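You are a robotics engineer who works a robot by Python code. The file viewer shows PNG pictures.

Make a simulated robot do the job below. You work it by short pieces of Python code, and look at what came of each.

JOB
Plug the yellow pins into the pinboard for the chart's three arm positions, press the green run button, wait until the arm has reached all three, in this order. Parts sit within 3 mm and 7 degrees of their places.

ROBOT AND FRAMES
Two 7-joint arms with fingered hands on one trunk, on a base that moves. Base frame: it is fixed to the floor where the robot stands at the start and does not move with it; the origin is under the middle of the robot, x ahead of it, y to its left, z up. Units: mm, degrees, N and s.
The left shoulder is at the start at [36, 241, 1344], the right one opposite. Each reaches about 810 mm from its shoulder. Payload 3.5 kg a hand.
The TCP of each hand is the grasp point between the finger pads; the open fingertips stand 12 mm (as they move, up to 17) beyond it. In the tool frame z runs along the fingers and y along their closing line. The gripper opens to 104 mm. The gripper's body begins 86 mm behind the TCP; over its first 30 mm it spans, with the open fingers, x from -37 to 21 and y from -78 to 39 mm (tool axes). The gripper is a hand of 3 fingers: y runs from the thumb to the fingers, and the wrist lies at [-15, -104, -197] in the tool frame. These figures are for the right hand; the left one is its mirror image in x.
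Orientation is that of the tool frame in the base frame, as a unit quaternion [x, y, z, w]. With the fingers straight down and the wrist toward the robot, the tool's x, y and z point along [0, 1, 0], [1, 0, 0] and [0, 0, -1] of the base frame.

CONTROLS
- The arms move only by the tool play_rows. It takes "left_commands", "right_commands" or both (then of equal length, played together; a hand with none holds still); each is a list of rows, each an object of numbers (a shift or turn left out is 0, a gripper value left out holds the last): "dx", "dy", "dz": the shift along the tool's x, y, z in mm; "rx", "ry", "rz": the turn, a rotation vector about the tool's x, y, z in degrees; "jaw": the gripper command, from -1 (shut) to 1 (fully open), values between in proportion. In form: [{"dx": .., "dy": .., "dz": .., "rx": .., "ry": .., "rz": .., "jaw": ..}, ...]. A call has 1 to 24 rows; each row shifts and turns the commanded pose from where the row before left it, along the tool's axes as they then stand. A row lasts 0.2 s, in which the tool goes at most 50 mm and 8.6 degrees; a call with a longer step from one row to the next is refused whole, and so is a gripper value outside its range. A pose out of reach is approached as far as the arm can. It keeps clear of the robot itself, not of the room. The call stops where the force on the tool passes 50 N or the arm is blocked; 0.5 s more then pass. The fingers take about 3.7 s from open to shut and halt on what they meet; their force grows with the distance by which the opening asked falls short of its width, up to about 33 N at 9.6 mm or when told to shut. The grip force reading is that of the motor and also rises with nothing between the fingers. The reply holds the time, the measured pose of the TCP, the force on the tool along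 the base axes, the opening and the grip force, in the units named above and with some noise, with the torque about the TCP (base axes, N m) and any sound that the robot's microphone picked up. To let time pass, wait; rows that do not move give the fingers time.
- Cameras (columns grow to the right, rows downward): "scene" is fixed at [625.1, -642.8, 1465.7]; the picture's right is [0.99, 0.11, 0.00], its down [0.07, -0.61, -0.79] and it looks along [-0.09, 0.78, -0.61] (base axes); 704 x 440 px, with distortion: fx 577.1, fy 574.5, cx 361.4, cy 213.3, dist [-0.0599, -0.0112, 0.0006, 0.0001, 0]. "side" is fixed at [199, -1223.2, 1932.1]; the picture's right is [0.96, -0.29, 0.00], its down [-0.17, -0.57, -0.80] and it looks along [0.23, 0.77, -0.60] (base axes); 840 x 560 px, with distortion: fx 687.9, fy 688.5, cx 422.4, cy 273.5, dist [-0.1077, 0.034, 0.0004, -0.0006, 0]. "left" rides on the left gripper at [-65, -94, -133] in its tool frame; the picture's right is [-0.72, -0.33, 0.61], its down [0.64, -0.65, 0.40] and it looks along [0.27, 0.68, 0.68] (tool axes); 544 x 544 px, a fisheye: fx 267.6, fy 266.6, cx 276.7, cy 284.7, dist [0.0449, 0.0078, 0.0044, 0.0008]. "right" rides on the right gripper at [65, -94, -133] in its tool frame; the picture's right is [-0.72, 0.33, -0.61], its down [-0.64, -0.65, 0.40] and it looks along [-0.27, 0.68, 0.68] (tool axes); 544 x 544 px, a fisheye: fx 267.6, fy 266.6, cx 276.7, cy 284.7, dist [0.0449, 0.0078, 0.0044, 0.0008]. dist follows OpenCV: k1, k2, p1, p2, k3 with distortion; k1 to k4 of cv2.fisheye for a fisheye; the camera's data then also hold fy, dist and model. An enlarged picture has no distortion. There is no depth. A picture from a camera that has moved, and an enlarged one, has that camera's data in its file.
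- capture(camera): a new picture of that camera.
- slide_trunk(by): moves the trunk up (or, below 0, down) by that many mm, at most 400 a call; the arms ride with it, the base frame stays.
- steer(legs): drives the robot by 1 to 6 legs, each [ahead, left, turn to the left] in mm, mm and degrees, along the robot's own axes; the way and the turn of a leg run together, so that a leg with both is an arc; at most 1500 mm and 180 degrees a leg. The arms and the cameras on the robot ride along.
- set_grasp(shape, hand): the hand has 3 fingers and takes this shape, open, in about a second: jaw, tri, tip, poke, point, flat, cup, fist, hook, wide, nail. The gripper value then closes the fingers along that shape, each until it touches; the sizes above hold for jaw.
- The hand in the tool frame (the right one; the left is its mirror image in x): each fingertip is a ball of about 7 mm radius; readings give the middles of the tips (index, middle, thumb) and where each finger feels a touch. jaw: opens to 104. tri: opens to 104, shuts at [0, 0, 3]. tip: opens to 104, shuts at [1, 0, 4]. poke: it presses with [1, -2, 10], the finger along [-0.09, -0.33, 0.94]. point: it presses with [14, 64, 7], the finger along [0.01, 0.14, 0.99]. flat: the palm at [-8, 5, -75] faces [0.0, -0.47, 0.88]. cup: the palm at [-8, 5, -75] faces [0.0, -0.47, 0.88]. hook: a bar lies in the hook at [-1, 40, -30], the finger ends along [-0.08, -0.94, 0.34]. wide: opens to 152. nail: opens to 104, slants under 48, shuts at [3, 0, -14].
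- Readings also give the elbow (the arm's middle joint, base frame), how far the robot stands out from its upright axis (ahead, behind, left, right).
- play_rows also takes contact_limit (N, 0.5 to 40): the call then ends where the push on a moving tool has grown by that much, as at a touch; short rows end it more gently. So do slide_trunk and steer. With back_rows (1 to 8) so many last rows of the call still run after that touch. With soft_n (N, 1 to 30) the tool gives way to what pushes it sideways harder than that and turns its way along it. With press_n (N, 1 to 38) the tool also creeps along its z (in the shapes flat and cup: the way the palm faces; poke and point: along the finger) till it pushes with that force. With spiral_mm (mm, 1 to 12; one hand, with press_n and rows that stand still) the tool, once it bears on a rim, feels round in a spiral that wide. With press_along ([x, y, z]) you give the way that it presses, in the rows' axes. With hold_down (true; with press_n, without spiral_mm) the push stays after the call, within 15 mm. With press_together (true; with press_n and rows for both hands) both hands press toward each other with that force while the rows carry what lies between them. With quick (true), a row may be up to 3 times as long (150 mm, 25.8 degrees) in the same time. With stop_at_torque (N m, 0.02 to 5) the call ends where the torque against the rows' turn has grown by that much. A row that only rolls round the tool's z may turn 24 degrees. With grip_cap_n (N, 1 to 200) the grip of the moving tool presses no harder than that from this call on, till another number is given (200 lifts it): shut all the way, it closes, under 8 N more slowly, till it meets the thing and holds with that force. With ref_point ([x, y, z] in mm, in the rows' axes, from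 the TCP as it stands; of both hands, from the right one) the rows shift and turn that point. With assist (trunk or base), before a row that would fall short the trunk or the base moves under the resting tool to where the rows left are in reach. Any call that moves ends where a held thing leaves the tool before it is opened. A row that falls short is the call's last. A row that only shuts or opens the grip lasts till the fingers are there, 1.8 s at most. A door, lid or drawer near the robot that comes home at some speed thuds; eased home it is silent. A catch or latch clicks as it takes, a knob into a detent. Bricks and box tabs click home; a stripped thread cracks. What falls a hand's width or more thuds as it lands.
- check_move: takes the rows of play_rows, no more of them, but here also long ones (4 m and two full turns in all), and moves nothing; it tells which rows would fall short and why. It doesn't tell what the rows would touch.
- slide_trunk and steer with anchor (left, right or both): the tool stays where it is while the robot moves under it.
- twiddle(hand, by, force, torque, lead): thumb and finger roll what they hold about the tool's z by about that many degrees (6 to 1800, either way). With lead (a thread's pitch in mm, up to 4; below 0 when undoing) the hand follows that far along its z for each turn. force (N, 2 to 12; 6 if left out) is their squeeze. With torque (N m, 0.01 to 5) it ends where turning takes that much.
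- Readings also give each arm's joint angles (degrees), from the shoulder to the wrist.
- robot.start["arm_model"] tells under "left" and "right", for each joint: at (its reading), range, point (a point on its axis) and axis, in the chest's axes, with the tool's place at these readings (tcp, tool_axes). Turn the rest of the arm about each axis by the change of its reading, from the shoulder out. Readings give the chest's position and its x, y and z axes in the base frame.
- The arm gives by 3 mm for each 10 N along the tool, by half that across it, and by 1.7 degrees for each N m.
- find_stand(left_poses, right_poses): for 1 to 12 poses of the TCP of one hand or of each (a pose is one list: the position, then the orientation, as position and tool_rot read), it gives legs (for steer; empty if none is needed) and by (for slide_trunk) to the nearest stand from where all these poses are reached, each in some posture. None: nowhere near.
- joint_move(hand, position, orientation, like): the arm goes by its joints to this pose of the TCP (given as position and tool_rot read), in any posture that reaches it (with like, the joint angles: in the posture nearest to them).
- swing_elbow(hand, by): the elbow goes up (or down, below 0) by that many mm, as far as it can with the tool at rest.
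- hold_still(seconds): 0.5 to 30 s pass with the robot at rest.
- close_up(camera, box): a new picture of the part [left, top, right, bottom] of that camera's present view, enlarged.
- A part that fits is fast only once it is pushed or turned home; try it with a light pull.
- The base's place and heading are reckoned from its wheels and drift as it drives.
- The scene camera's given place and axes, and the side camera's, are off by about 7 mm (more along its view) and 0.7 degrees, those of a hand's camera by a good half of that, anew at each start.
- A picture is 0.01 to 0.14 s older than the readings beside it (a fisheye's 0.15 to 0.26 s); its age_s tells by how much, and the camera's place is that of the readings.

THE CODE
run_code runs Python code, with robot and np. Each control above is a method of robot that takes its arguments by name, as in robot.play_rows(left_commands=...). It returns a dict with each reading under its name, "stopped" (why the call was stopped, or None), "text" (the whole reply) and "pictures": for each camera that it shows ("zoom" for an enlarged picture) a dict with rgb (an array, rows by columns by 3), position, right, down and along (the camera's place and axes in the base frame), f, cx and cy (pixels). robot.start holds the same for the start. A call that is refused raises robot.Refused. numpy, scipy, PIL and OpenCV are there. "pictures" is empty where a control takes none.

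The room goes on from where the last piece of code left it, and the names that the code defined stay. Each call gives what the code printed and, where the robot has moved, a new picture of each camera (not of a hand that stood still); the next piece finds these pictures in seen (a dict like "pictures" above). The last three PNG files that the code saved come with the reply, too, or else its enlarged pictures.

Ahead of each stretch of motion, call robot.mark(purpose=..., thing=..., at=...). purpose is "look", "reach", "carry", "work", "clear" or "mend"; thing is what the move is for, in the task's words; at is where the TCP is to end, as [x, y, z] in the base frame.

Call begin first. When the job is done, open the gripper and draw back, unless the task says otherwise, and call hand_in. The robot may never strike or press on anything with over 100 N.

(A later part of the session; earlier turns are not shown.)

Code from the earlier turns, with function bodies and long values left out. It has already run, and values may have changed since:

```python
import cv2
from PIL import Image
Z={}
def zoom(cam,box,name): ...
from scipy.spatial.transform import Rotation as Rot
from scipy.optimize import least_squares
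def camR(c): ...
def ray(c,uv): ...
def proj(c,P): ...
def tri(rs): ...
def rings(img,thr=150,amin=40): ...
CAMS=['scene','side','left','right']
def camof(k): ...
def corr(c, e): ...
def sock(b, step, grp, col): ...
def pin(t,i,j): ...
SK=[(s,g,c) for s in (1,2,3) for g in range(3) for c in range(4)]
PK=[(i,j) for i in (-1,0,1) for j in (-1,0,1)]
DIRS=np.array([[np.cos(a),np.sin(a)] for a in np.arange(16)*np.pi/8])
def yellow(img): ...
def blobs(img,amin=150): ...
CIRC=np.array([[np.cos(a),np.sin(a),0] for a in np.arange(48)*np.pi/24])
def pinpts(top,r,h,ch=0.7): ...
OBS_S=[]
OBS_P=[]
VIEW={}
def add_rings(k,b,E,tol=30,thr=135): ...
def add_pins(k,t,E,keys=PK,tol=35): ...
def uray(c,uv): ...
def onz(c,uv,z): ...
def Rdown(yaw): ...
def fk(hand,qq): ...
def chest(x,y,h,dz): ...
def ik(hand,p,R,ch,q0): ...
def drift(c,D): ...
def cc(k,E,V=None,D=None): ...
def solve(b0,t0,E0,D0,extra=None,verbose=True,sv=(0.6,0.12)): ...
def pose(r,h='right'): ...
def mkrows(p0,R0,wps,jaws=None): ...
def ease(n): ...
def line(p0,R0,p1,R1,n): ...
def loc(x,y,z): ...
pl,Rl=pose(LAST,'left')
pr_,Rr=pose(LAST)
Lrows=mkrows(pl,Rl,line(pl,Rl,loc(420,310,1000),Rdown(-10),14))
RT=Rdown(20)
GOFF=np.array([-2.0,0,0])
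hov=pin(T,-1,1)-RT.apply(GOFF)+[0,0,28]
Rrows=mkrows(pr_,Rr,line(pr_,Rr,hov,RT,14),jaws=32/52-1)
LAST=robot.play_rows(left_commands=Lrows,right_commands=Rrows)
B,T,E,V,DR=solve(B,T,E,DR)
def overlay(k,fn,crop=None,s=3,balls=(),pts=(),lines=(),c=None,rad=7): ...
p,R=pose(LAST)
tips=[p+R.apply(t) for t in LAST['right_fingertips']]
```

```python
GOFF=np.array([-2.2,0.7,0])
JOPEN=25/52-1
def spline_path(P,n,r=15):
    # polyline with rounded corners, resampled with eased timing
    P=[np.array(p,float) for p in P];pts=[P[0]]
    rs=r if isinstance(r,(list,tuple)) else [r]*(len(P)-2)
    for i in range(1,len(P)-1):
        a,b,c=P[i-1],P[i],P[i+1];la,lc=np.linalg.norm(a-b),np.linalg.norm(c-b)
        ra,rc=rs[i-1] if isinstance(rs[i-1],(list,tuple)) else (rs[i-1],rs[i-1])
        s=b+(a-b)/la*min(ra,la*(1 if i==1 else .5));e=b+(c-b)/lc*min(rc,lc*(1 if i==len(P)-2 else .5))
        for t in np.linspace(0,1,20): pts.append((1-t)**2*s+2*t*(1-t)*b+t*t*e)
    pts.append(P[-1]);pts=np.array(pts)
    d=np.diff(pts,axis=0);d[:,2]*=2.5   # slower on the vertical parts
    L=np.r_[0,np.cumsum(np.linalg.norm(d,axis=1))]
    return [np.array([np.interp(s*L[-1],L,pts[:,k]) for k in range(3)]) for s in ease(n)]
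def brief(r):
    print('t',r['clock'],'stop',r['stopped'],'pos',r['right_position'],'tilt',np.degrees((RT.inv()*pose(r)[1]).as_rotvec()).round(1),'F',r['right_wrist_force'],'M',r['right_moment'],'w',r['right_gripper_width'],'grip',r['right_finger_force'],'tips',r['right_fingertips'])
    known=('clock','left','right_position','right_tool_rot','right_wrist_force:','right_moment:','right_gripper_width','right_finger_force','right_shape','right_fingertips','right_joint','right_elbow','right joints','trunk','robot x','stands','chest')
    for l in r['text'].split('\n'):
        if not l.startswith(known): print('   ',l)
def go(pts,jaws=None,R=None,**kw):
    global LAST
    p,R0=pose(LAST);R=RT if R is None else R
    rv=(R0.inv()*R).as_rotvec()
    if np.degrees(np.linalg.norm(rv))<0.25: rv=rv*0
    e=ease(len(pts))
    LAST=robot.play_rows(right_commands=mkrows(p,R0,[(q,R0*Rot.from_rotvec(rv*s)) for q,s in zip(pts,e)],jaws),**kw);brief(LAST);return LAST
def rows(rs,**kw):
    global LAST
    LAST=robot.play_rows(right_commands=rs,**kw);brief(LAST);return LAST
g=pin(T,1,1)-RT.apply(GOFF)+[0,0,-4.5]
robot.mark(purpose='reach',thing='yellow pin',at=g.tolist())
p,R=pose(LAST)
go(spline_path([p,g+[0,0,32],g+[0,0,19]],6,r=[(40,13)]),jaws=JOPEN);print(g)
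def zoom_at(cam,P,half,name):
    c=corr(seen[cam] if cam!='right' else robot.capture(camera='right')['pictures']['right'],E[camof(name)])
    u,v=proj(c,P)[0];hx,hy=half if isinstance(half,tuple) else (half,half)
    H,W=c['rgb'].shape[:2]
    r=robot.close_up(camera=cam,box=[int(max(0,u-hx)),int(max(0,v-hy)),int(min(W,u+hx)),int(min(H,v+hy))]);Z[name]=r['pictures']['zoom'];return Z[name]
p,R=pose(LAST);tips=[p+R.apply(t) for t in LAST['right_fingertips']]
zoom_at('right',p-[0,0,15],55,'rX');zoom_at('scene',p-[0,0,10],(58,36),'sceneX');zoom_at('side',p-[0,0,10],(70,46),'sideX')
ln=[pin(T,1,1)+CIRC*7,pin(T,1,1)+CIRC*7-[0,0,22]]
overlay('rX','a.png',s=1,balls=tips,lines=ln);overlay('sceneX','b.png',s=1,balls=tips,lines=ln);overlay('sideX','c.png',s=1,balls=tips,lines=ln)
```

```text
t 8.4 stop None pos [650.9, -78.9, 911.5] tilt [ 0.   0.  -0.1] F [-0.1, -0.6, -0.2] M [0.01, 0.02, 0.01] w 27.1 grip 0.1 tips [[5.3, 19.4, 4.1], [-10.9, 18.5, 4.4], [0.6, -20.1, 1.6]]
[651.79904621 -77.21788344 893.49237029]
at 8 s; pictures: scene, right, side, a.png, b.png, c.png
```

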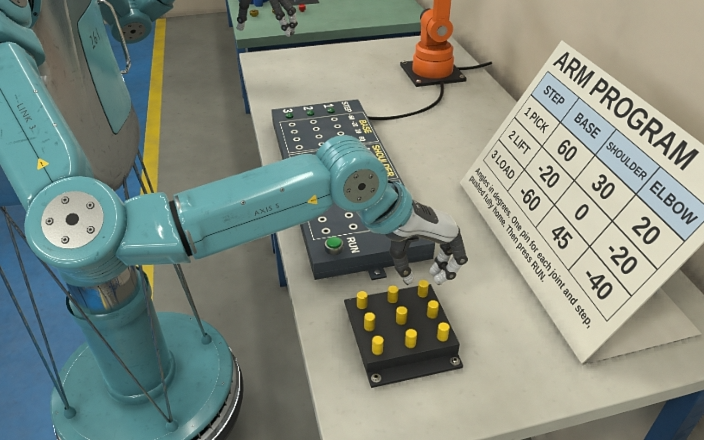

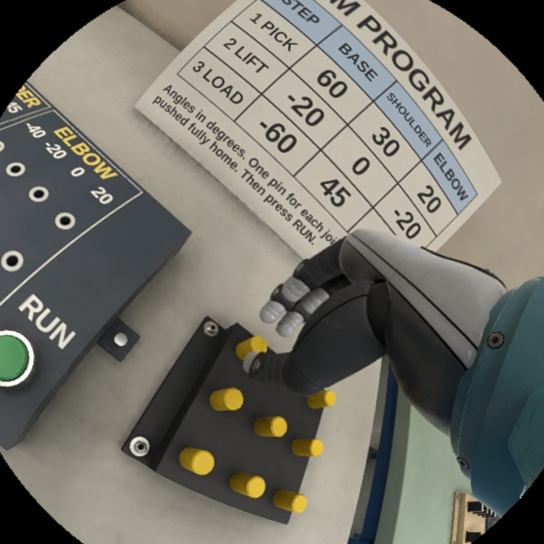

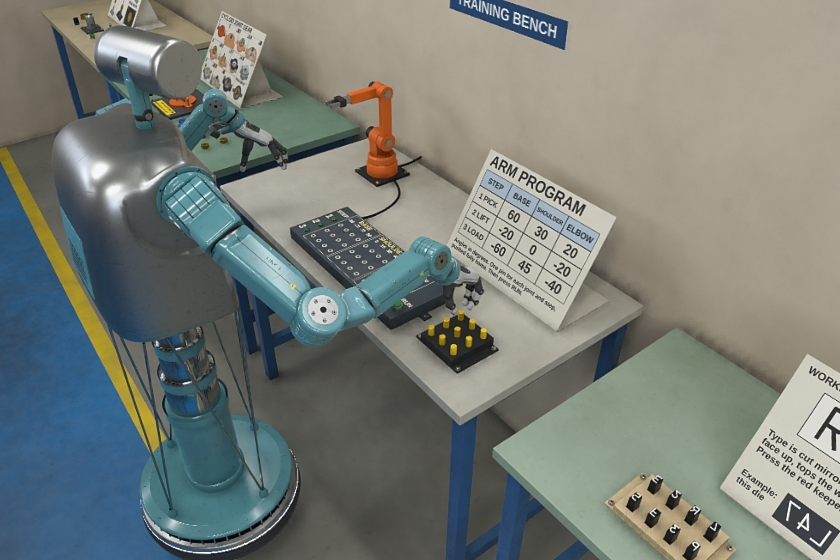

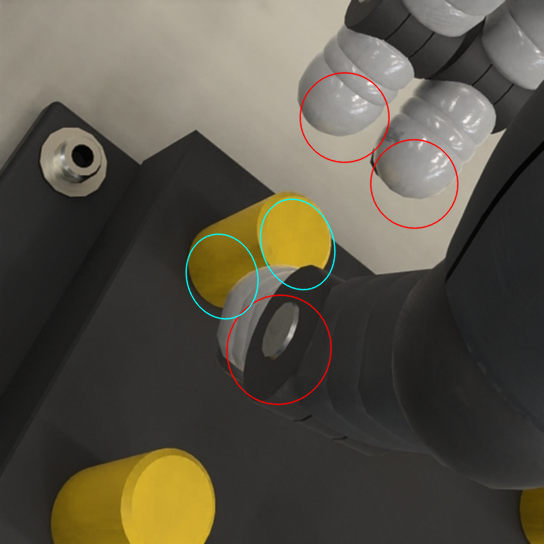

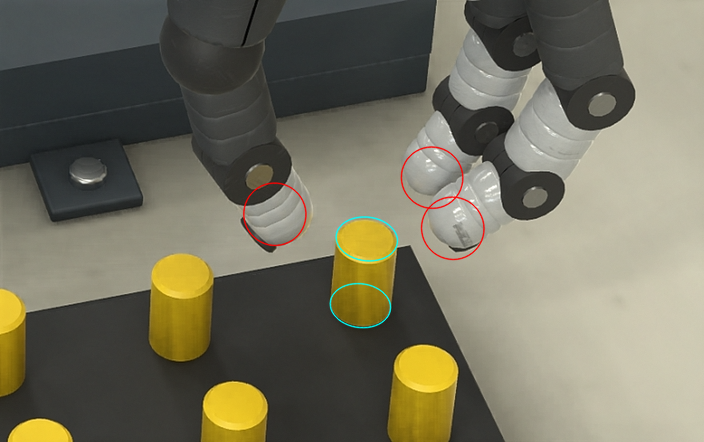

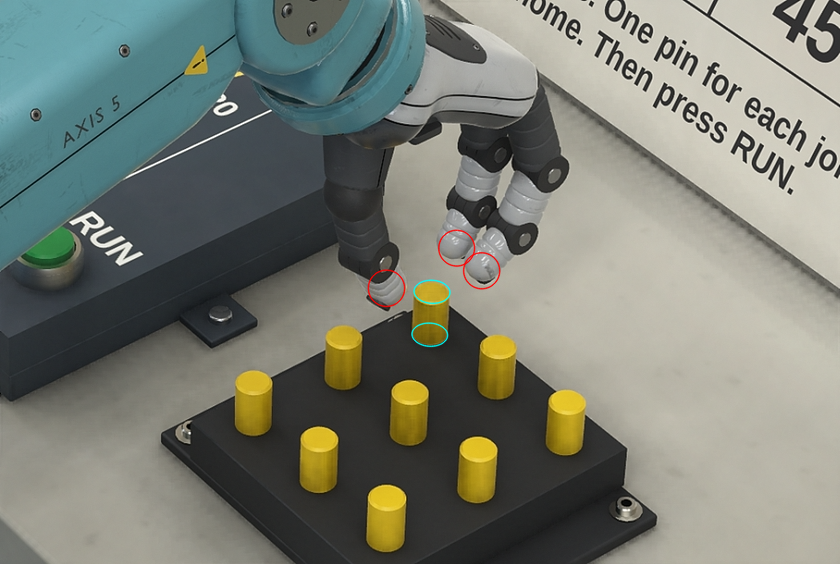

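```python
INTRAY=list(PK)
def locate(boxes=None,verbose=True,use_pins=True):
    cap=robot.capture(camera='right');c0=cap['pictures']['right']
    p,R=pose(cap) if 'right_position' in cap else pose(LAST)
    boxes=boxes or [[170,270,340,440],[150,360,340,520],[60,180,250,360],[70,320,230,480]]
    obs=[];global LZ;LZ=[]
    SP=np.array([sock(B,*s) for s in SK])
    for bx in boxes:
        z=robot.close_up(camera='right',box=bx)['pictures']['zoom'];c=corr(z,E['right']);LZ.append(z)
        front=(SP-c['position'])@c['along']>20
        P=proj(c,SP);o=[]
        for r in rings(z['rgb'],thr=135):
            d=np.linalg.norm(P-r[:2],axis=1)+1e3*~front;i=np.argmin(d)
            if d[i]<0.5*r[3]+3: o.append((SP[i],np.array(r[:2])))
        o2=[]
        if INTRAY and use_pins:
            PP=np.array([pin(T,*s) for s in INTRAY]);P=proj(c,PP-[0,0,11])
            for b in blobs(z['rgb']):
                d=np.linalg.norm(P-b['c'],axis=1);i=np.argmin(d);X=pinpts(PP[i],T[6],T[7])
                e=(proj(c,X)@DIRS.T).max(0)-b['sup'];w=e[:8]+e[8:]
                if d[i]<25 and b['sol']>0.975 and np.abs(w).max()<2.5: o2.append((X,b['sup']))
        obs.append((c,o,o2))
    def mv(c,x):
        Rx=Rot.from_rotvec(np.radians(x[3:]));c2=dict(c);c2['position']=Rx.apply(c['position']-p)+p+x[:3]
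        for a in('right','down','along'): c2[a]=Rx.apply(c[a])
        return c2
    def res(x):
        out=[x[:3]/1.2,x[3:]/0.25]
        for c,o,o2 in obs:
            c2=mv(c,x)
            if o: out.append((proj(c2,[a for a,_ in o])-[u for _,u in o]).ravel()/0.5)
            for X,s in o2: out.append(((proj(c2,X)@DIRS.T).max(0)-s)/1.5)
        return np.concatenate(out)
    s=least_squares(res,np.zeros(6),loss='soft_l1',f_scale=2);x=s.x
    sd=np.sqrt(np.diag(np.linalg.inv(s.jac.T@s.jac)))
    if verbose: print('locate',[(len(o),len(o2)) for _,o,o2 in obs],'dx',x.round(2),'sd',sd.round(2),'rms',s.fun[6:].std().round(2) if len(s.fun)>6 else None)
    global LOC;LOC=dict(p=p+x[:3],R=Rot.from_rotvec(np.radians(x[3:]))*R,x=x,mv=lambda c:mv(c,x),p0=p,R0=R)
    return LOC['p'],LOC['R']
pt,Rt=locate();print(pt,LOC['p0'],'pin in tool',Rt.inv().apply(pin(T,1,1)-pt))
pt,Rt=locate();print(pt,LOC['p0'],'pin in tool',Rt.inv().apply(pin(T,1,1)-pt))
print(robot.capture(camera='right').keys())
Image.fromarray(np.hstack([z['rgb'] for z in LZ[:2]])).save('a.png')
```

```text
locate [(0, 1), (0, 1), (1, 0), (0, 0)] dx [-1.42 -1.07  0.51  0.06  0.08 -0.12] sd [0.22 0.17 0.42 0.21 0.24 0.09] rms 0.18
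[649.47780719 -79.96605546 912.00541277] [650.9 -78.9 911.5] pin in tool [-0.431258    3.83378643 14.00900408]
locate [(0, 1), (0, 1), (1, 0), (0, 0)] dx [-1.42 -1.06  0.51  0.05  0.08 -0.12] sd [0.22 0.17 0.42 0.21 0.24 0.09] rms 0.18
[649.47701391 -79.96379339 912.01489559] [650.9 -78.9 911.5] pin in tool [-0.43282359  3.83550925 14.01803297]
dict_keys(['stopped', 'text', 'taken', 'pictures'])
at 8 s; pictures: a.png
```

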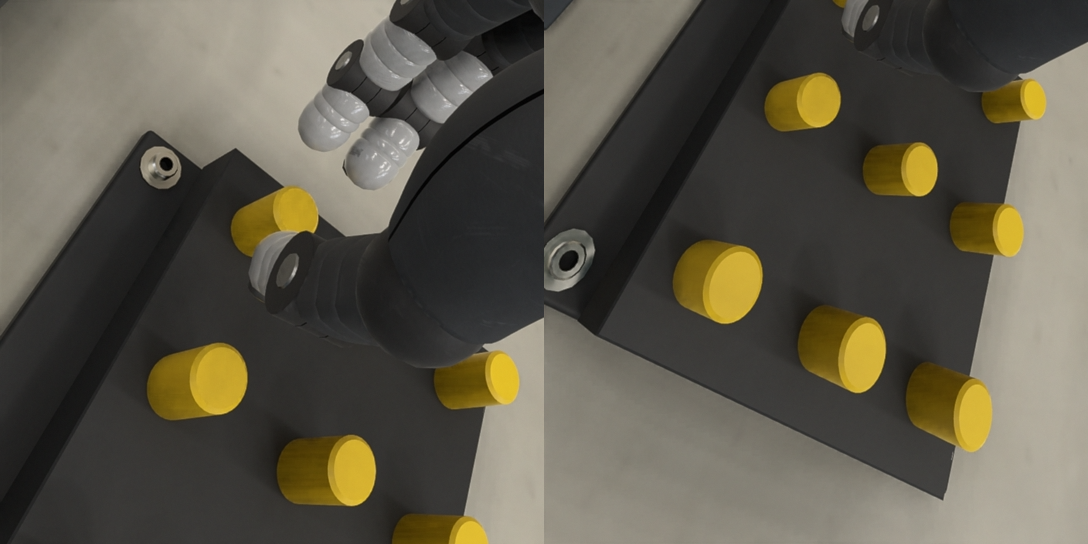

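```python
def blobs(img,amin=150):
    s=3
    I=cv2.resize(cv2.GaussianBlur(img,(0,0),0.7),None,fx=s,fy=s,interpolation=cv2.INTER_CUBIC)
    y,l=yellow(I); ymax=cv2.dilate(y.astype(np.float32),np.ones((13,13)))
    m=((y>24)&(y>0.5*ymax)&(y>0.35*l)&(I[...,1]>0.6*I[...,0])&(I[...,1]<1.05*I[...,0])).astype(np.uint8)
    m=cv2.morphologyEx(m,cv2.MORPH_OPEN,np.ones((5,5)))
    cs,_=cv2.findContours(m,cv2.RETR_EXTERNAL,cv2.CHAIN_APPROX_NONE)
    out=[]
    for c in cs:
        if cv2.contourArea(c)<amin*s*s: continue
        p=(c[:,0,:]+.5)/s-.5
        if p.min()<1 or p[:,0].max()>img.shape[1]-2 or p[:,1].max()>img.shape[0]-2: continue
        sol=cv2.contourArea(c)/cv2.contourArea(cv2.convexHull(c))
        M=cv2.moments(c)
        out.append(dict(c=np.array([(M['m10']/M['m00']+.5)/s-.5,(M['m01']/M['m00']+.5)/s-.5]),sup=(p@DIRS.T).max(0),sol=sol,p=p))
    return out
OBS_P=[]
for k in ['scene_tray','side_tray','r0_tray','l0_tray','r1_tray']: print(k,add_pins(k,T,E))
Z['r3_tray']=LZ[1];VIEW['r3_tray']='r3';print(add_pins('r3_tray',T,E,keys=[s for s in PK if s[0]<1]))
zoom('right',[0,140,100,300],'r3_board');VIEW['r3_board']='r3';print(add_rings('r3_board',B,E,tol=20))
B,T,E,V,DR=solve(B,T,E,DR,sv=(0.8,0.12))
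pt,Rt=locate();print(pt,LOC['p0'],'pin in tool',Rt.inv().apply(pin(T,1,1)-pt))
c=robot.start['pictures']['right'];p0,R0=pose(robot.start);print(R0.inv().apply(c['position']-p0),R0.inv().apply(camR(c)))
c=robot.capture(camera='right')['pictures']['right'];p0,R0=pose(LAST);print(R0.inv().apply(c['position']-p0),R0.inv().apply(camR(c)),c['age_s'])
```

```text
scene_tray 9
side_tray 9
r0_tray 9
l0_tray 9
r1_tray 9
6
r3_board 2.10 times; it has an f, cx and cy of its own (544, 544, 3)
4
rms 0.15821741857401628 0.15890091347143373
b [509.65 133.85 884.12  20.14  44.01  30.02 127.98] [1.31 1.2  1.61 0.1  0.08 0.06 0.24]
t [ 626.14 -131.25  897.5    20.12   44.     39.98    7.     21.33] [1.44 1.41 1.6  0.1  0.09 0.08 0.04 0.15]
drift [-0.37  0.02  0.05]
scene [-0.45 -1.07 -8.51 -0.68  0.38  0.26] [1.62 1.48 1.92 0.03 0.08 0.07]
side [ 0.8   3.48 -3.1  -0.    0.53 -0.01] [2.38 1.84 3.13 0.05 0.09 0.08]
left [ 1.85  0.58  2.08 -0.16 -0.05 -0.12] [1.24 1.26 1.65 0.09 0.08 0.09]
right [ 0.29 -1.98 -3.18  0.32  0.14 -0.25] [1.29 1.23 1.61 0.08 0.08 0.09]
l0 [-0.16  0.46  0.04 -0.07 -0.03  0.07]
l1 [ 0.64 -0.28  0.63 -0.04  0.01 -0.09]
l2 [-0.16 -0.08 -0.54  0.07  0.01 -0.02]
r0 [ 0.37 -0.15  0.02  0.1   0.07 -0.05]
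r1 [-0.44 -0.53  1.1   0.05  0.07 -0.1 ]
r2 [-0.01 -0.19 -0.43 -0.   -0.11  0.  ]
r3 [ 0.13  0.52 -0.87 -0.05  0.    0.07]
locate [(0, 2), (0, 6), (1, 0), (0, 1)] dx [-0.9  -0.55  0.41 -0.02  0.01 -0.1 ] sd [0.08 0.09 0.15 0.08 0.14 0.03] rms 0.12
[650.00491109 -79.45340789 911.90516627] [650.9 -78.9 911.5] pin in tool [-0.43415683  3.77867718 14.40112206]
[  65.11134541  -95.28865459 -133.35758323] [[-0.72051561  0.32543493 -0.61233109]
 [-0.63946275 -0.65338378  0.40518764]
 [-0.268225    0.68350694  0.67887673]]
[  66.64862715  -92.73861385 -134.1       ] [[-0.71829539  0.32826873 -0.61342594]
 [-0.64230859 -0.65172689  0.40335063]
 [-0.26737878  0.68373365  0.67898225]] 0.251
at 8 s; pictures: 057_zoom.png, 058_zoom.png, 059_zoom.png
```

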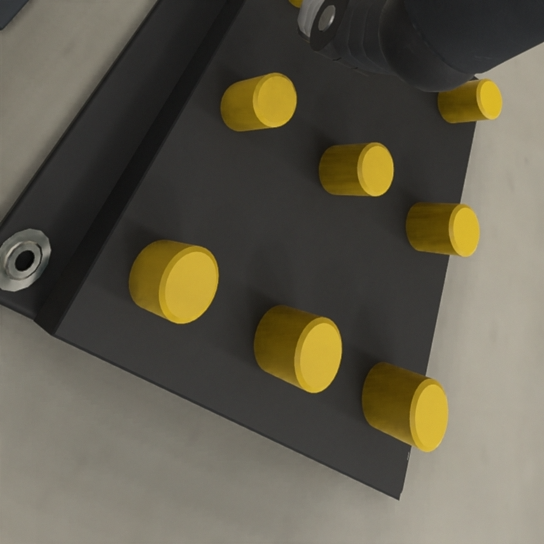

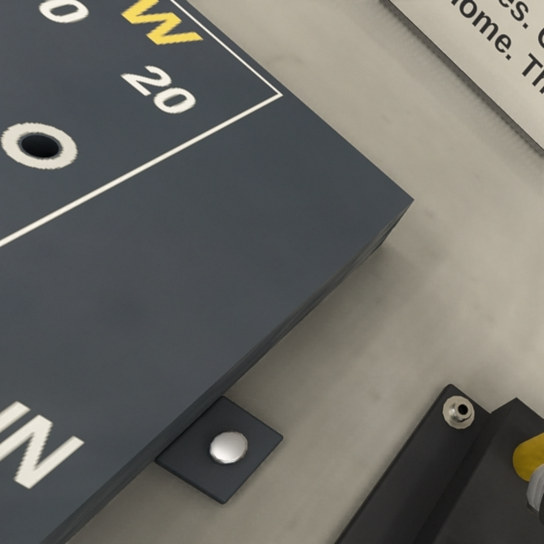

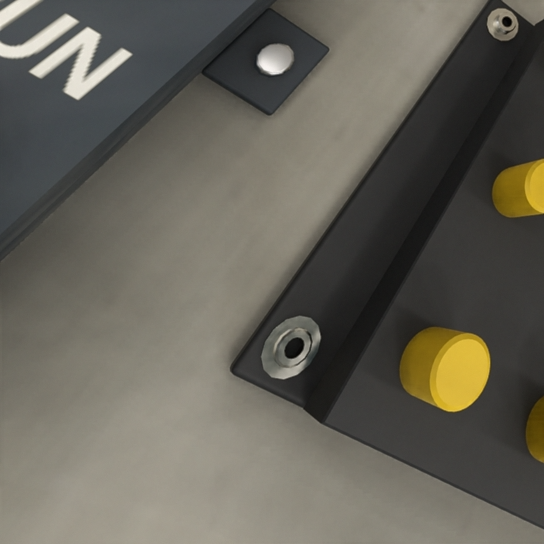

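```python
MC=camR(dict(right=[-0.7197,0.3258,-0.613],down=[-0.64,-0.6533,0.4042],along=[-0.269,0.6833,0.6788]));PC=np.array([65.,-94,-133])
def toolof(c):
    R=Rot.from_matrix(camR(c).T@MC);return np.array(c['position'])-R.apply(PC),R
for k in ['r0_tray','r1_tray','r1_boardA','r2_tray','r2_board','rX','r3_tray','r3_board']:
    p,R=toolof(Z[k]);p2,R2=toolof(corr(Z[k],V[VIEW.get(k,'r3')]))
    print(k,p.round(2),np.degrees((RT.inv()*R).as_rotvec()).round(2),p2.round(2),Z[k]['age_s'])
print(hov,g+[0,0,19])
print(robot.capture(camera='right')['taken'])
```

```text
r0_tray [ 469.75 -210.85 1181.51] [ 0.06 -0.   20.01] [ 470.29 -211.04 1182.02] 0.22
r1_tray [ 506.43  108.84 1102.62] [-0.13 -0.   -0.14] [ 507.44  109.48 1102.03] 0.239
r1_boardA [ 506.43  108.84 1102.62] [-0.13 -0.   -0.14] [ 507.44  109.48 1102.03] 0.239
r2_tray [ 570.14 -105.86  927.09] [-0.02 -0.05 -0.18] [ 569.71 -105.51  927.26] 0.247
r2_board [ 570.14 -105.86  927.09] [-0.02 -0.05 -0.18] [ 569.71 -105.51  927.26] 0.247
rX [651.57 -76.71 912.6 ] [ 0.03 -0.04 -0.28] [650.7  -77.31 913.  ] 0.251
r3_tray [651.57 -76.71 912.6 ] [ 0.03 -0.04 -0.28] [650.7  -77.31 913.  ] 0.251
r3_board [651.57 -76.71 912.6 ] [ 0.03 -0.04 -0.28] [650.7  -77.31 913.  ] 0.251
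[ 568.10946233 -106.50435683  927.68482326] [651.79904621 -77.21788344 912.49237029]
at 8 s; pictures: none, as the robot has not moved
```

```python
CUR=[np.array([651.4,-77.15,913.1]),RT*Rot.from_rotvec(np.radians([0,0,-0.15]))]   # my own estimate of the tool pose
def go(pts,jaws=None,R=None,still=0,**kw):
    global LAST
    p,R0=CUR;R=R0 if R is None else R
    rv=(R0.inv()*R).as_rotvec();e=ease(len(pts))
    rs=mkrows(p,R0,[(q,R0*Rot.from_rotvec(rv*s)) for q,s in zip(pts,e)],jaws)+[{'dx':0}]*still
    LAST=robot.play_rows(right_commands=rs,**kw);brief(LAST)
    if LAST['stopped']: CUR[:]=pose(LAST)
    else: CUR[:]=np.array(pts[-1]),R
    return LAST
def locate(boxes=None,verbose=True,use_pins=True):
    c0=robot.capture(camera='right')['pictures']['right'];p,R=toolof(c0)
    boxes=boxes or [[170,270,340,440],[150,360,340,520],[60,180,250,360],[70,320,230,480]]
    obs=[];global LZ;LZ=[]
    SP=np.array([sock(B,*s) for s in SK])
    for bx in boxes:
        z=robot.close_up(camera='right',box=bx)['pictures']['zoom'];c=corr(z,E['right']);LZ.append(z)
        front=(SP-c['position'])@c['along']>20
        P=proj(c,SP);o=[]
        for r in rings(z['rgb'],thr=125):
            d=np.linalg.norm(P-r[:2],axis=1)+1e3*~front;i=np.argmin(d)
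            if d[i]<0.5*r[3]+3: o.append((SP[i],np.array(r[:2])))
        o2=[]
        if INTRAY and use_pins:
            PP=np.array([pin(T,*s) for s in INTRAY]);P=proj(c,PP-[0,0,11])
            for b in blobs(z['rgb']):
                d=np.linalg.norm(P-b['c'],axis=1);i=np.argmin(d);X=pinpts(PP[i],T[6],T[7])
                e=(proj(c,X)@DIRS.T).max(0)-b['sup'];w=e[:8]+e[8:]
                if d[i]<25 and b['sol']>0.975 and np.abs(w).max()<2.5: o2.append((X,b['sup']))
        obs.append((c,o,o2))
    def mv(c,x):
        Rx=Rot.from_rotvec(np.radians(x[3:]));c2=dict(c);c2['position']=Rx.apply(c['position']-p)+p+x[:3]
        for a in('right','down','along'): c2[a]=Rx.apply(c[a])
        return c2
    def res(x):
        out=[x[:3]/1.2,x[3:]/0.2]
        for c,o,o2 in obs:
            c2=mv(c,x)
            if o: out.append((proj(c2,[a for a,_ in o])-[u for _,u in o]).ravel()/0.5)
            for X,s in o2: out.append(((proj(c2,X)@DIRS.T).max(0)-s)/1.5)
        return np.concatenate(out)
    s=least_squares(res,np.zeros(6),loss='soft_l1',f_scale=2);x=s.x
    sd=np.sqrt(np.diag(np.linalg.inv(s.jac.T@s.jac)))
    global LOC;LOC=dict(p=p+x[:3],R=Rot.from_rotvec(np.radians(x[3:]))*R,x=x,mv=lambda c:mv(c,x),p0=p,R0=R,full=mv(corr(c0,E['right']),x))
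    if verbose: print('locate',[(len(o),len(o2)) for _,o,o2 in obs],'dx',x.round(2),'sd',sd[:3].round(2),'rms',s.fun[6:].std().round(2) if len(s.fun)>6 else None,'\n   p',LOC['p'].round(2),'rot',np.degrees((RT.inv()*LOC['R']).as_rotvec()).round(2),'vs CUR',(LOC['p']-CUR[0]).round(2))
    return LOC['p'],LOC['R']
def zoom_at(cam,P,half,name):
    c=LOC['full'] if cam=='right' else corr(robot.capture(camera=cam)['pictures'][cam],E[cam])
    u,v=proj(c,P)[0];hx,hy=half if isinstance(half,tuple) else (half,half)
    H,W=c['rgb'].shape[:2]
    r=robot.close_up(camera=cam,box=[int(max(0,u-hx)),int(max(0,v-hy)),int(min(W,u+hx)),int(min(H,v+hy))]);Z[name]=r['pictures']['zoom']
    if cam=='right': return LOC['mv'](corr(Z[name],E['right']))
    if cam=='left': return corr(corr(Z[name],E['left']),V['l2'])
    return cc(name,E,V)
def look(ln=(),dz=12,cams=('right','scene','side'),show_tips=False):
    p,R=LOC['p'],LOC['R'];tips=[p+R.apply(t) for t in LAST['right_fingertips']] if show_tips else []
    global CX;CX={}
    for cam,fn in zip(cams,'abc'):
        k={'right':'rX','left':'lX'}.get(cam,cam+'X')
        CX[k]=zoom_at(cam,p-[0,0,dz],{'right':45,'left':45,'scene':(58,36),'side':(70,46)}[cam],k)
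    for (k,c),fn in zip(CX.items(),'abc'):
        H,W=Z[k]['rgb'].shape[:2]
        if k[0]=='s': overlay(k,fn+'.png',crop=[W//2-170,H//2-140,W//2+170,H//2+140],s=2,balls=tips,lines=ln,c=c)
        else: overlay(k,fn+'.png',s=1,balls=tips,lines=ln,c=c)
g=pin(T,1,1)-RT.apply(GOFF)+[0,0,-4.5]
go([CUR[0]+(g-CUR[0])*[1,1,.3],CUR[0]+(g-CUR[0])*[1,1,.7],g],R=RT,contact_limit=5)
if not LAST['stopped']:
    rows([{'jaw':-1},{'dx':0}],grip_cap_n=16)
locate();look(show_tips=True)
```

```text
t 9.7 stop None pos [653.4, -78.2, 893.4] tilt [ 0.   0.  -0.1] F [0.2, 0.1, -0.1] M [-0.02, 0.01, 0.02] w 27.1 grip 0.1 tips [[5.3, 19.4, 4.1], [-10.9, 18.5, 4.4], [0.6, -20.1, 1.6]]
t 11.6 stop None pos [653.3, -77.9, 893.5] tilt [ 0.   0.  -0.1] F [-1.2, 0.7, -0.2] M [0.01, -0.01, 0.0] w 6.8 grip 10.9 tips [[6.1, 6.2, 5.0], [-10.5, 8.6, 3.4], [0.4, -11.6, 1.6]]
    right_mean force: [-0.12, 0.14, 0.05]
    right_touch: [[1.6, 3.6, 4.2], [-7.5, 4.9, 2.7], [-1.1, -7.3, 2.1]]
locate [(0, 2), (0, 6), (0, 0), (0, 1)] dx [ 0.25  0.11  0.42 -0.12 -0.04  0.05] sd [0.09 0.11 0.22] rms 0.12 
   p [652.19 -76.99 893.19] rot [-0.03 -0.04 -0.16] vs CUR [-0.1  -0.25  0.19]
at 12 s; pictures: scene, right, side, a.png, b.png, c.png
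```

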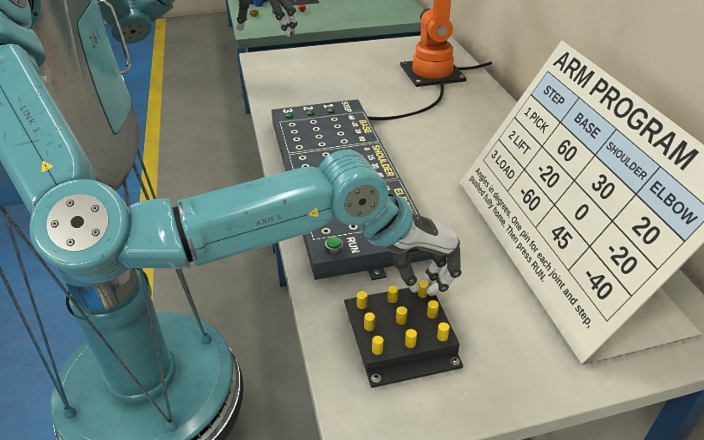

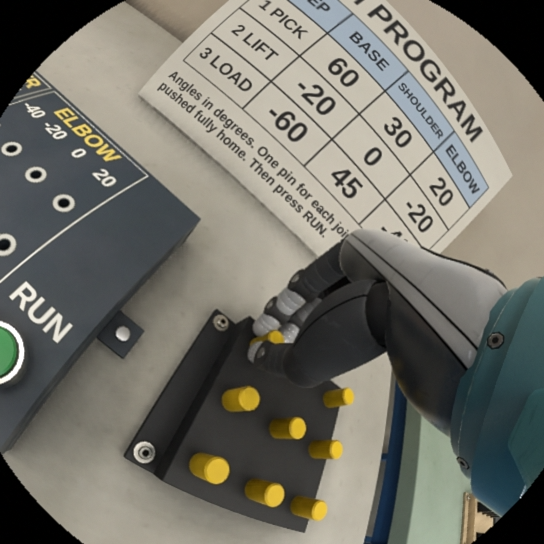

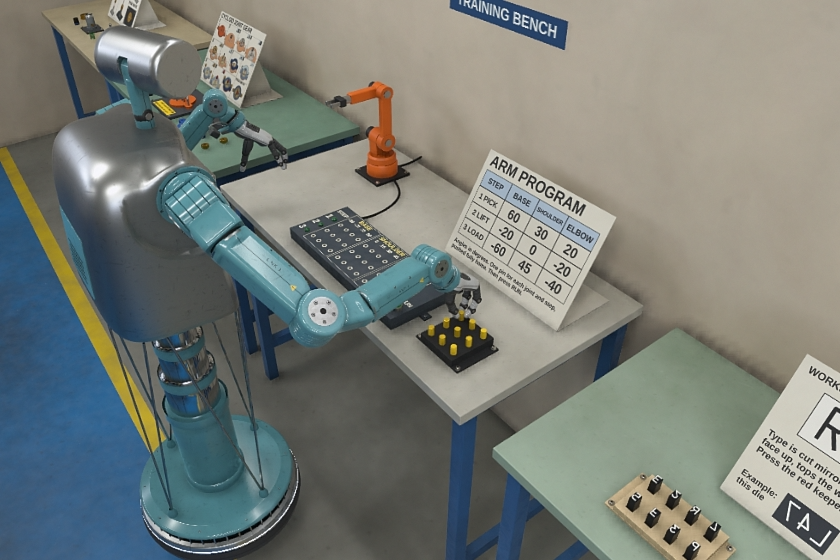

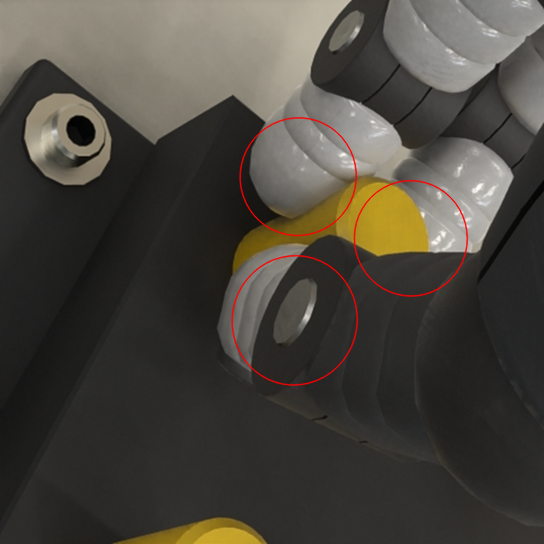

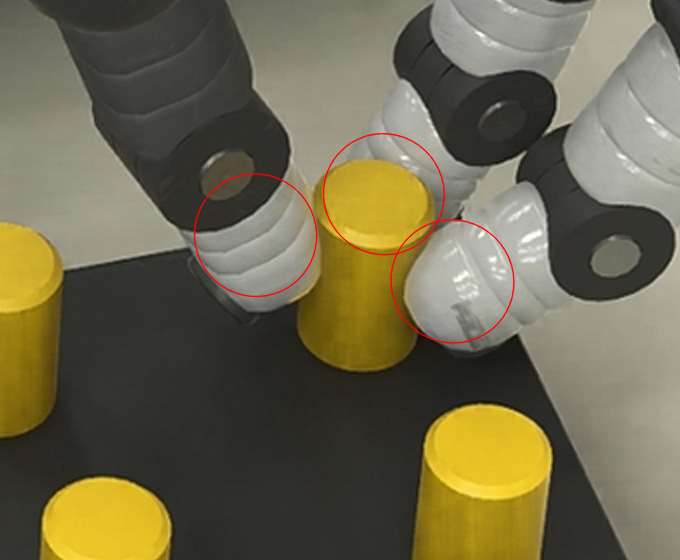

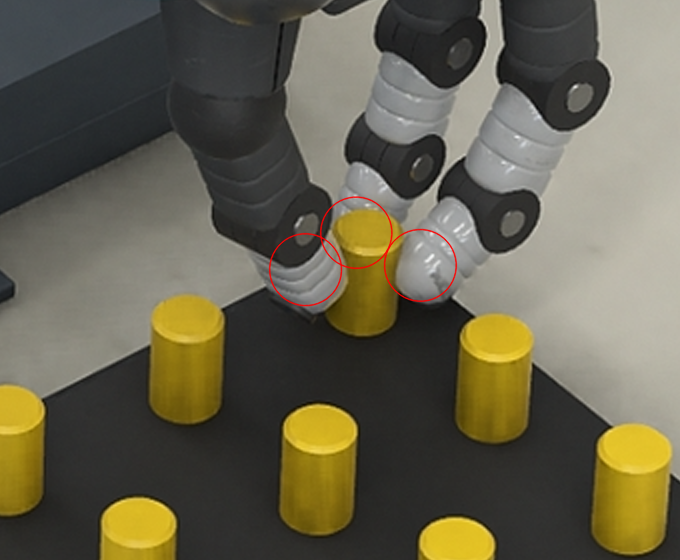

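```python
TARGETS=[(1,0,3),(1,1,2),(1,2,3),(2,0,1),(2,1,0),(2,2,1),(3,0,0),(3,1,3),(3,2,0)]
NAMES=['step 1 BASE 60','step 1 SHOULDER 30','step 1 ELBOW 20','step 2 BASE -20','step 2 SHOULDER 0','step 2 ELBOW -20','step 3 BASE -60','step 3 SHOULDER 45','step 3 ELBOW -40']
print('pin in tool at grasp',LOC['R'].inv().apply(pin(T,1,1)-LOC['p']))
robot.mark(purpose='carry',thing='yellow pin to the pinboard, '+NAMES[0],at=(sock(B,*TARGETS[0])+[0,0,17.5]).tolist())
INTRAY.remove((1,1))
go([CUR[0]+[0,0,h] for h in (3,9,18,29,42,54,60)],still=1)
locate();look(dz=18)
```

```text
pin in tool at grasp [-2.00799928  0.8797572  -4.31007425]
t 13.5 stop None pos [653.2, -77.0, 950.6] tilt [ 0.   0.  -0.1] F [0.3, 0.1, -0.1] M [-0.02, 0.03, 0.01] w 6.6 grip 15.6 tips [[6.6, 6.0, 3.2], [-10.5, 8.6, 3.4], [0.4, -11.6, 1.6]]
    right_touch: [[3.0, 3.3, 2.7], [-8.6, 5.7, 3.1], [-1.0, -7.1, 1.7]]
locate [(0, 4), (0, 8), (1, 0), (0, 3)] dx [-0.95  0.74 -0.73 -0.04 -0.06 -0.06] sd [0.13 0.14 0.13] rms 0.1 
   p [652.17 -77.44 951.25] rot [-0.07 -0.11 -0.11] vs CUR [-0.12 -0.69 -1.75]
at 14 s; pictures: scene, right, side, a.png, b.png, c.png
```

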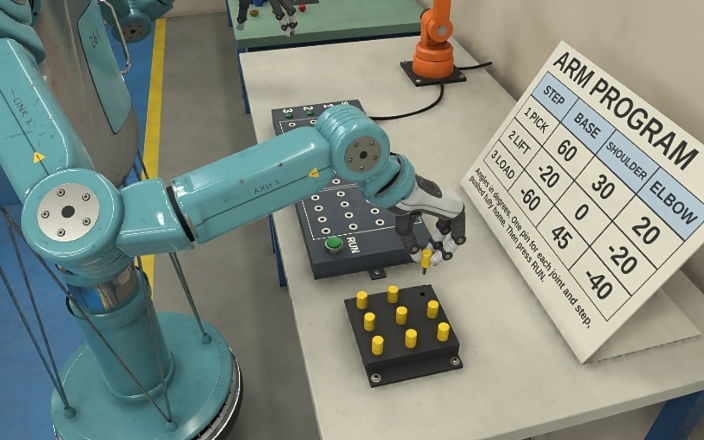

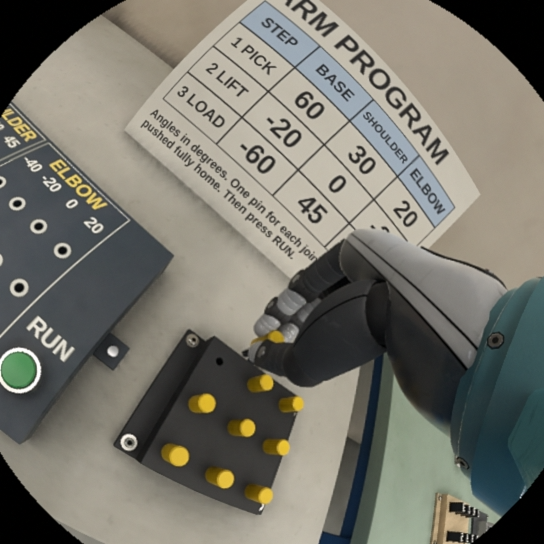

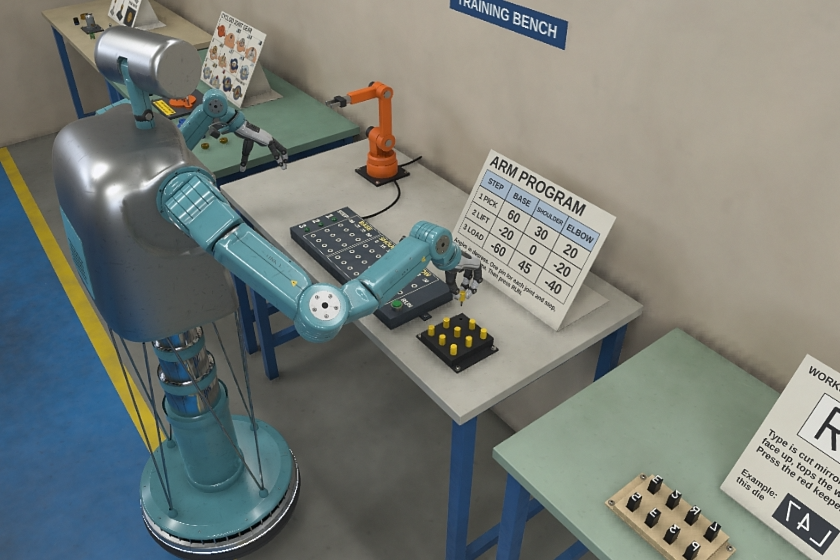

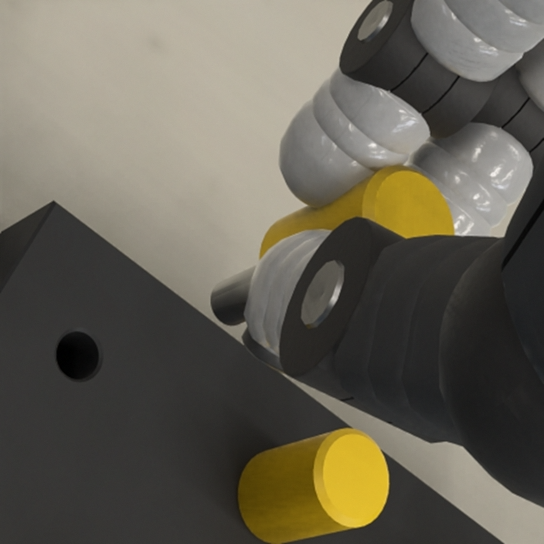

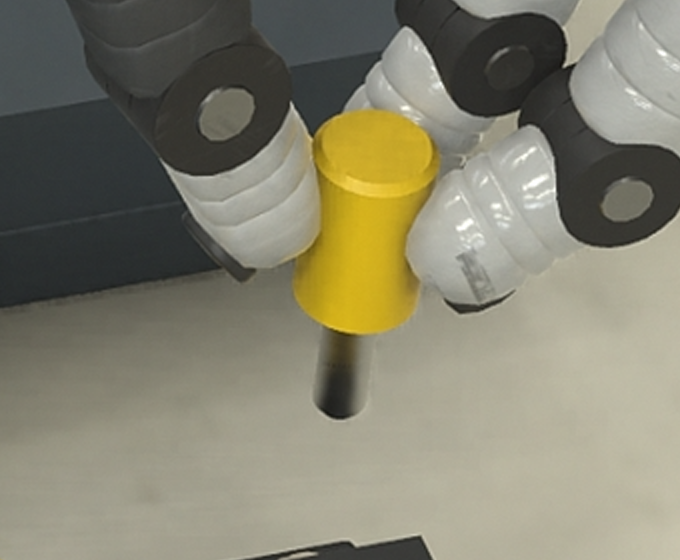

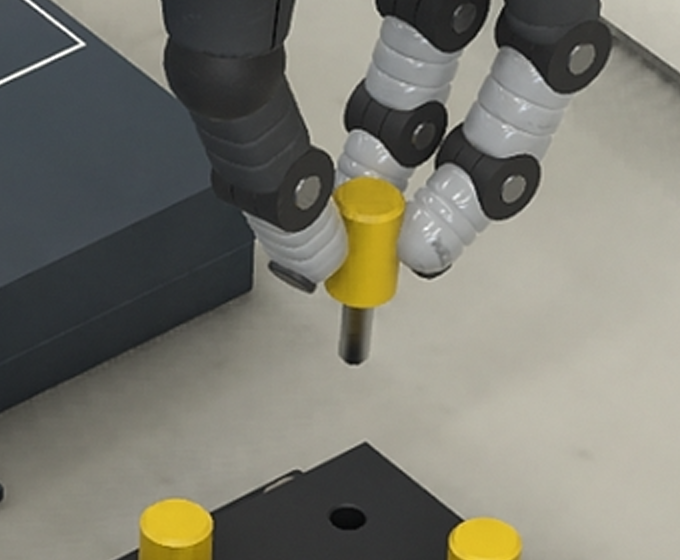

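```python
from scipy.ndimage import map_coordinates
from scipy.spatial import ConvexHull
HH=21.5;SL=16.0;SR=3.0
def pinframe(x,p,R):
    # x: top centre in tool (3), tilt about tool x,y (deg)
    top=p+R.apply(x[:3]);Rp=R*Rot.from_rotvec(np.radians([x[3],x[4],0]));return top,Rp
def pinparts(x,p,R,sl=None):
    top,Rp=pinframe(x,p,R);sl=SL if sl is None else sl
    f=lambda r,z:top+Rp.apply(CIRC*r+[0,0,z])
    return np.vstack([f(6,0),f(7,1),f(7,HH)]),np.vstack([f(SR,HH),f(SR,HH+sl-1),f(SR-0.8,HH+sl)])
def hull(P): return P[ConvexHull(P).vertices]
def sdist(H,Q):
    e=np.roll(H,-1,0)-H;n=np.c_[e[:,1],-e[:,0]];n/=np.linalg.norm(n,axis=1)[:,None]
    return (Q@n.T-(n*H).sum(1)).max(1)
def resample(H,step):
    H2=np.vstack([H,H[:1]]);L=np.r_[0,np.cumsum(np.linalg.norm(np.diff(H2,axis=0),axis=1))]
    s=np.arange(0,L[-1],step);f=lambda s:np.c_[np.interp(s%L[-1],L,H2[:,0]),np.interp(s%L[-1],L,H2[:,1])]
    t=f(s+1)-f(s-1);n=np.c_[t[:,1],-t[:,0]];return f(s),n/np.linalg.norm(n,axis=1)[:,None]
def fitpin(x0,keys=None,fit_sl=False,shaft=True,fn='a.png',p=None,R=None):
    p=LOC['p'] if p is None else p;R=LOC['R'] if R is None else R
    keys=keys or list(CX);x=np.r_[x0[:5],SL];data={}
    for k in keys:
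        c=CX[k];H=hull(proj(c,pinparts(x,p,R)[0]));ppm=c['f']/((p-c['position'])@c['along'])
        Q=[b['p'][::3] for b in blobs(Z[k]['rgb'],amin=20) if sdist(H,b['c'][None])[0]<1.0*ppm]
        data[k]=(np.vstack(Q) if Q else np.zeros((0,2)),ppm)
    edges={k:np.zeros((0,2)) for k in keys}
    def res(x,sc):
        hd,sh=pinparts(x,p,R,x[5]);out=[(x[:3]-x0[:3])/3,(x[3:5]-x0[3:5])/6,[(x[5]-SL)/(3 if fit_sl else .01)]]
        for k in keys:
            Q,ppm=data[k]
            if len(Q):
                d=sdist(hull(proj(CX[k],hd)),Q)/ppm/sc
                out.append(np.where(d>0,np.sign(d)*np.sqrt(2*(np.sqrt(1+d*d)-1)),d/np.sqrt(1+d*d)))
            if len(edges[k]):
                d=sdist(hull(proj(CX[k],sh)),edges[k])/ppm/sc;out.append(d/np.sqrt(1+d*d))
        return np.concatenate(out)
    for sc in (0.6,0.3,0.15): x=least_squares(res,x,args=(sc,),diff_step=None).x
    if shaft:
      for rng,sc in ((1.8,0.5),(0.9,0.25),(0.6,0.15)):
        hd,sh=pinparts(x,p,R,x[5])
        for k in keys:
            ppm=data[k][1];Q,n=resample(hull(proj(CX[k],sh)),1.0);m=sdist(hull(proj(CX[k],hd)),Q)>0.8*ppm;Q,n=Q[m],n[m]
            if not len(Q) or not len(data[k][0]): continue
            G=cv2.GaussianBlur(Z[k]['rgb'].astype(float),(0,0),0.8);o=np.arange(-rng*ppm,rng*ppm,0.25)
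            X=Q[:,None,:]+o[None,:,None]*n[:,None,:]
            S=np.stack([map_coordinates(G[...,ch],[X[...,1],X[...,0]],order=1,mode='nearest') for ch in range(3)],-1)
            g_=np.linalg.norm(np.gradient(S,axis=1),axis=2)*4;i=g_.argmax(1);ok=(g_.max(1)>5)&(i>0)&(i<len(o)-1)
            edges[k]=X[np.arange(len(Q)),i][ok]
        x=least_squares(res,x,args=(sc,)).x
    ims=[];hd,sh=pinparts(x,p,R,x[5])
    for k in keys:
        c=CX[k];ppm=data[k][1];m=proj(c,np.vstack([hd,sh]).mean(0))[0];s=440/(56*ppm)
        A=np.array([[s,0,220-s*m[0]],[0,s,220-s*m[1]]]);I=cv2.warpAffine(Z[k]['rgb'],A,(440,440),flags=cv2.INTER_CUBIC)
        for part in (hd,sh)[:2 if shaft else 1]:
            for q in resample(hull(proj(c,part)),8/s)[0]: cv2.circle(I,tuple(int(v) for v in np.round((q*s+A[:,2])*16)),14,(255,0,0),-1,cv2.LINE_AA,4)
        ims.append(I)
    Image.fromarray(np.hstack(ims)).save(fn)
    top,Rp=pinframe(x,p,R);tip=top+Rp.apply([0,0,HH+x[5]]);ax=Rp.apply([0,0,1])
    print('pin in tool',x.round(2),'tip in tool',R.inv().apply(tip-p).round(2),'top',top.round(2),'tip',tip.round(2),'lean',np.degrees(np.arccos(-ax[2])).round(2))
    return x
XP=fitpin(np.array([-2,0.9,-4.3,0,0]),fit_sl=True)
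fitpin(np.array([-2,0.9,-4.3,0,0]),keys=['rX'],fn='b.png')
```

```text
pin in tool [-2.48  1.43 -5.4   2.42 -0.54 18.52] tip in tool [-2.86 -0.26 34.58] top [654.36 -79.27 956.66] tip [652.97 -80.26 916.67] lean 2.44
pin in tool [-5.82  4.99 -0.66  6.72  3.62 16.  ] tip in tool [-3.46  0.6  36.51] top [658.85 -81.19 951.92] tip [653.99 -80.53 914.74] lean 7.53
at 14 s; pictures: a.png, b.png
```

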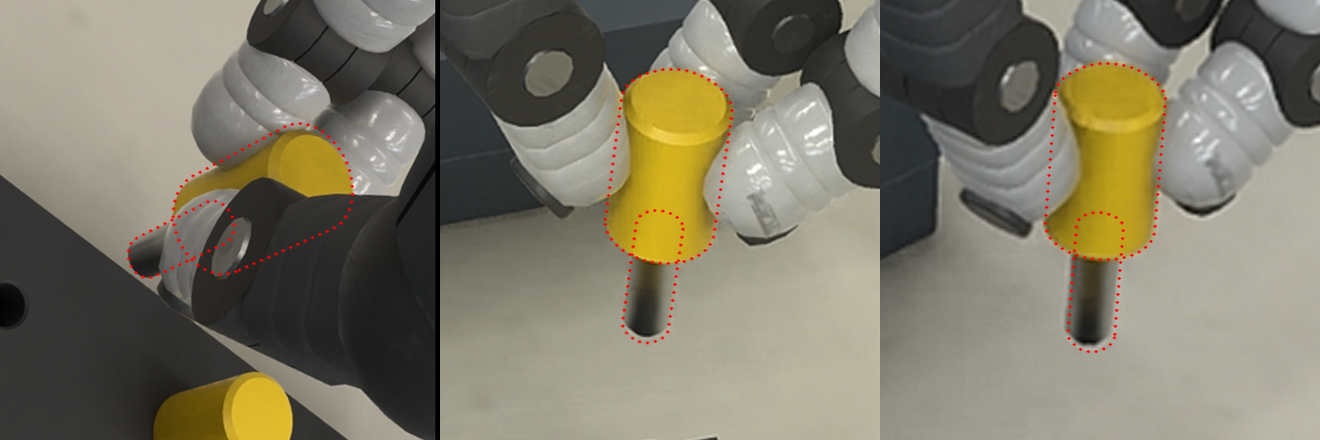

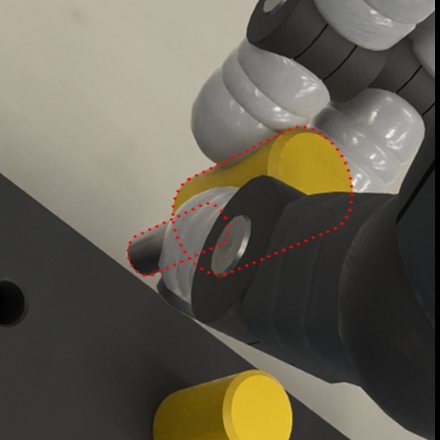

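```python
SL=18.0
def upright(x,R):
    ax=(R*Rot.from_rotvec(np.radians([x[3],x[4],0]))).apply([0,0,1]);v=np.cross(ax,[0,0,-1]);return Rot.from_rotvec(v)*R
def tiptool(x): return x[:3]+Rot.from_rotvec(np.radians([x[3],x[4],0])).apply([0,0,HH+SL])
XP=np.array([-2.5,1.4,-4.3,2.4,-0.5])
S=sock(B,*TARGETS[0]);Rn=upright(XP,RT);h=S+[0,0,7]-Rn.apply(tiptool(XP))
go(spline_path([CUR[0],h+[0,0,22],h],14,r=[(90,20)]),R=Rn,still=2)
BOXB=[[130,270,300,440],[150,360,340,520],[100,200,270,370]]
locate(BOXB);look(dz=18,cams=('right','scene','left'));XP=fitpin(XP,fit_sl=True,fn='c.png');print(S)
```

```text
t 17.0 stop None pos [492.1, 305.4, 925.2] tilt [-2.3  0.8  0.2] F [-0.5, 0.5, 0.8] M [0.04, 0.01, 0.0] w 6.7 grip 15.7 tips [[5.6, 5.0, 2.8], [-11.9, 8.5, 2.8], [-0.1, -11.0, 1.3]]
    right_mean force: [-0.01, 0.13, 0.22]
    right_touch: [[2.5, 2.9, 3.1], [-9.1, 4.7, 3.1], [-1.2, -6.1, 2.5]]
locate [(9, 0), (16, 0), (5, 0)] dx [-0.88  0.14  1.08  0.05 -0.1   0.  ] sd [0.07 0.05 0.1 ] rms 0.54 
   p [492.26 306.47 926.11] rot [-2.44  0.64  0.11] vs CUR [ 0.42 -0.25 -0.18]
pin in tool [-4.07  2.34 -5.2   3.75  1.05 18.04] tip in tool [-3.34 -0.24 34.25] top [495.66 303.31 931.36] tip [494.41 304.1  891.85] lean 2.14
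[493.85614184 304.75397646 884.11800385]
at 17 s; pictures: scene, right, side, a.png, b.png, c.png
```

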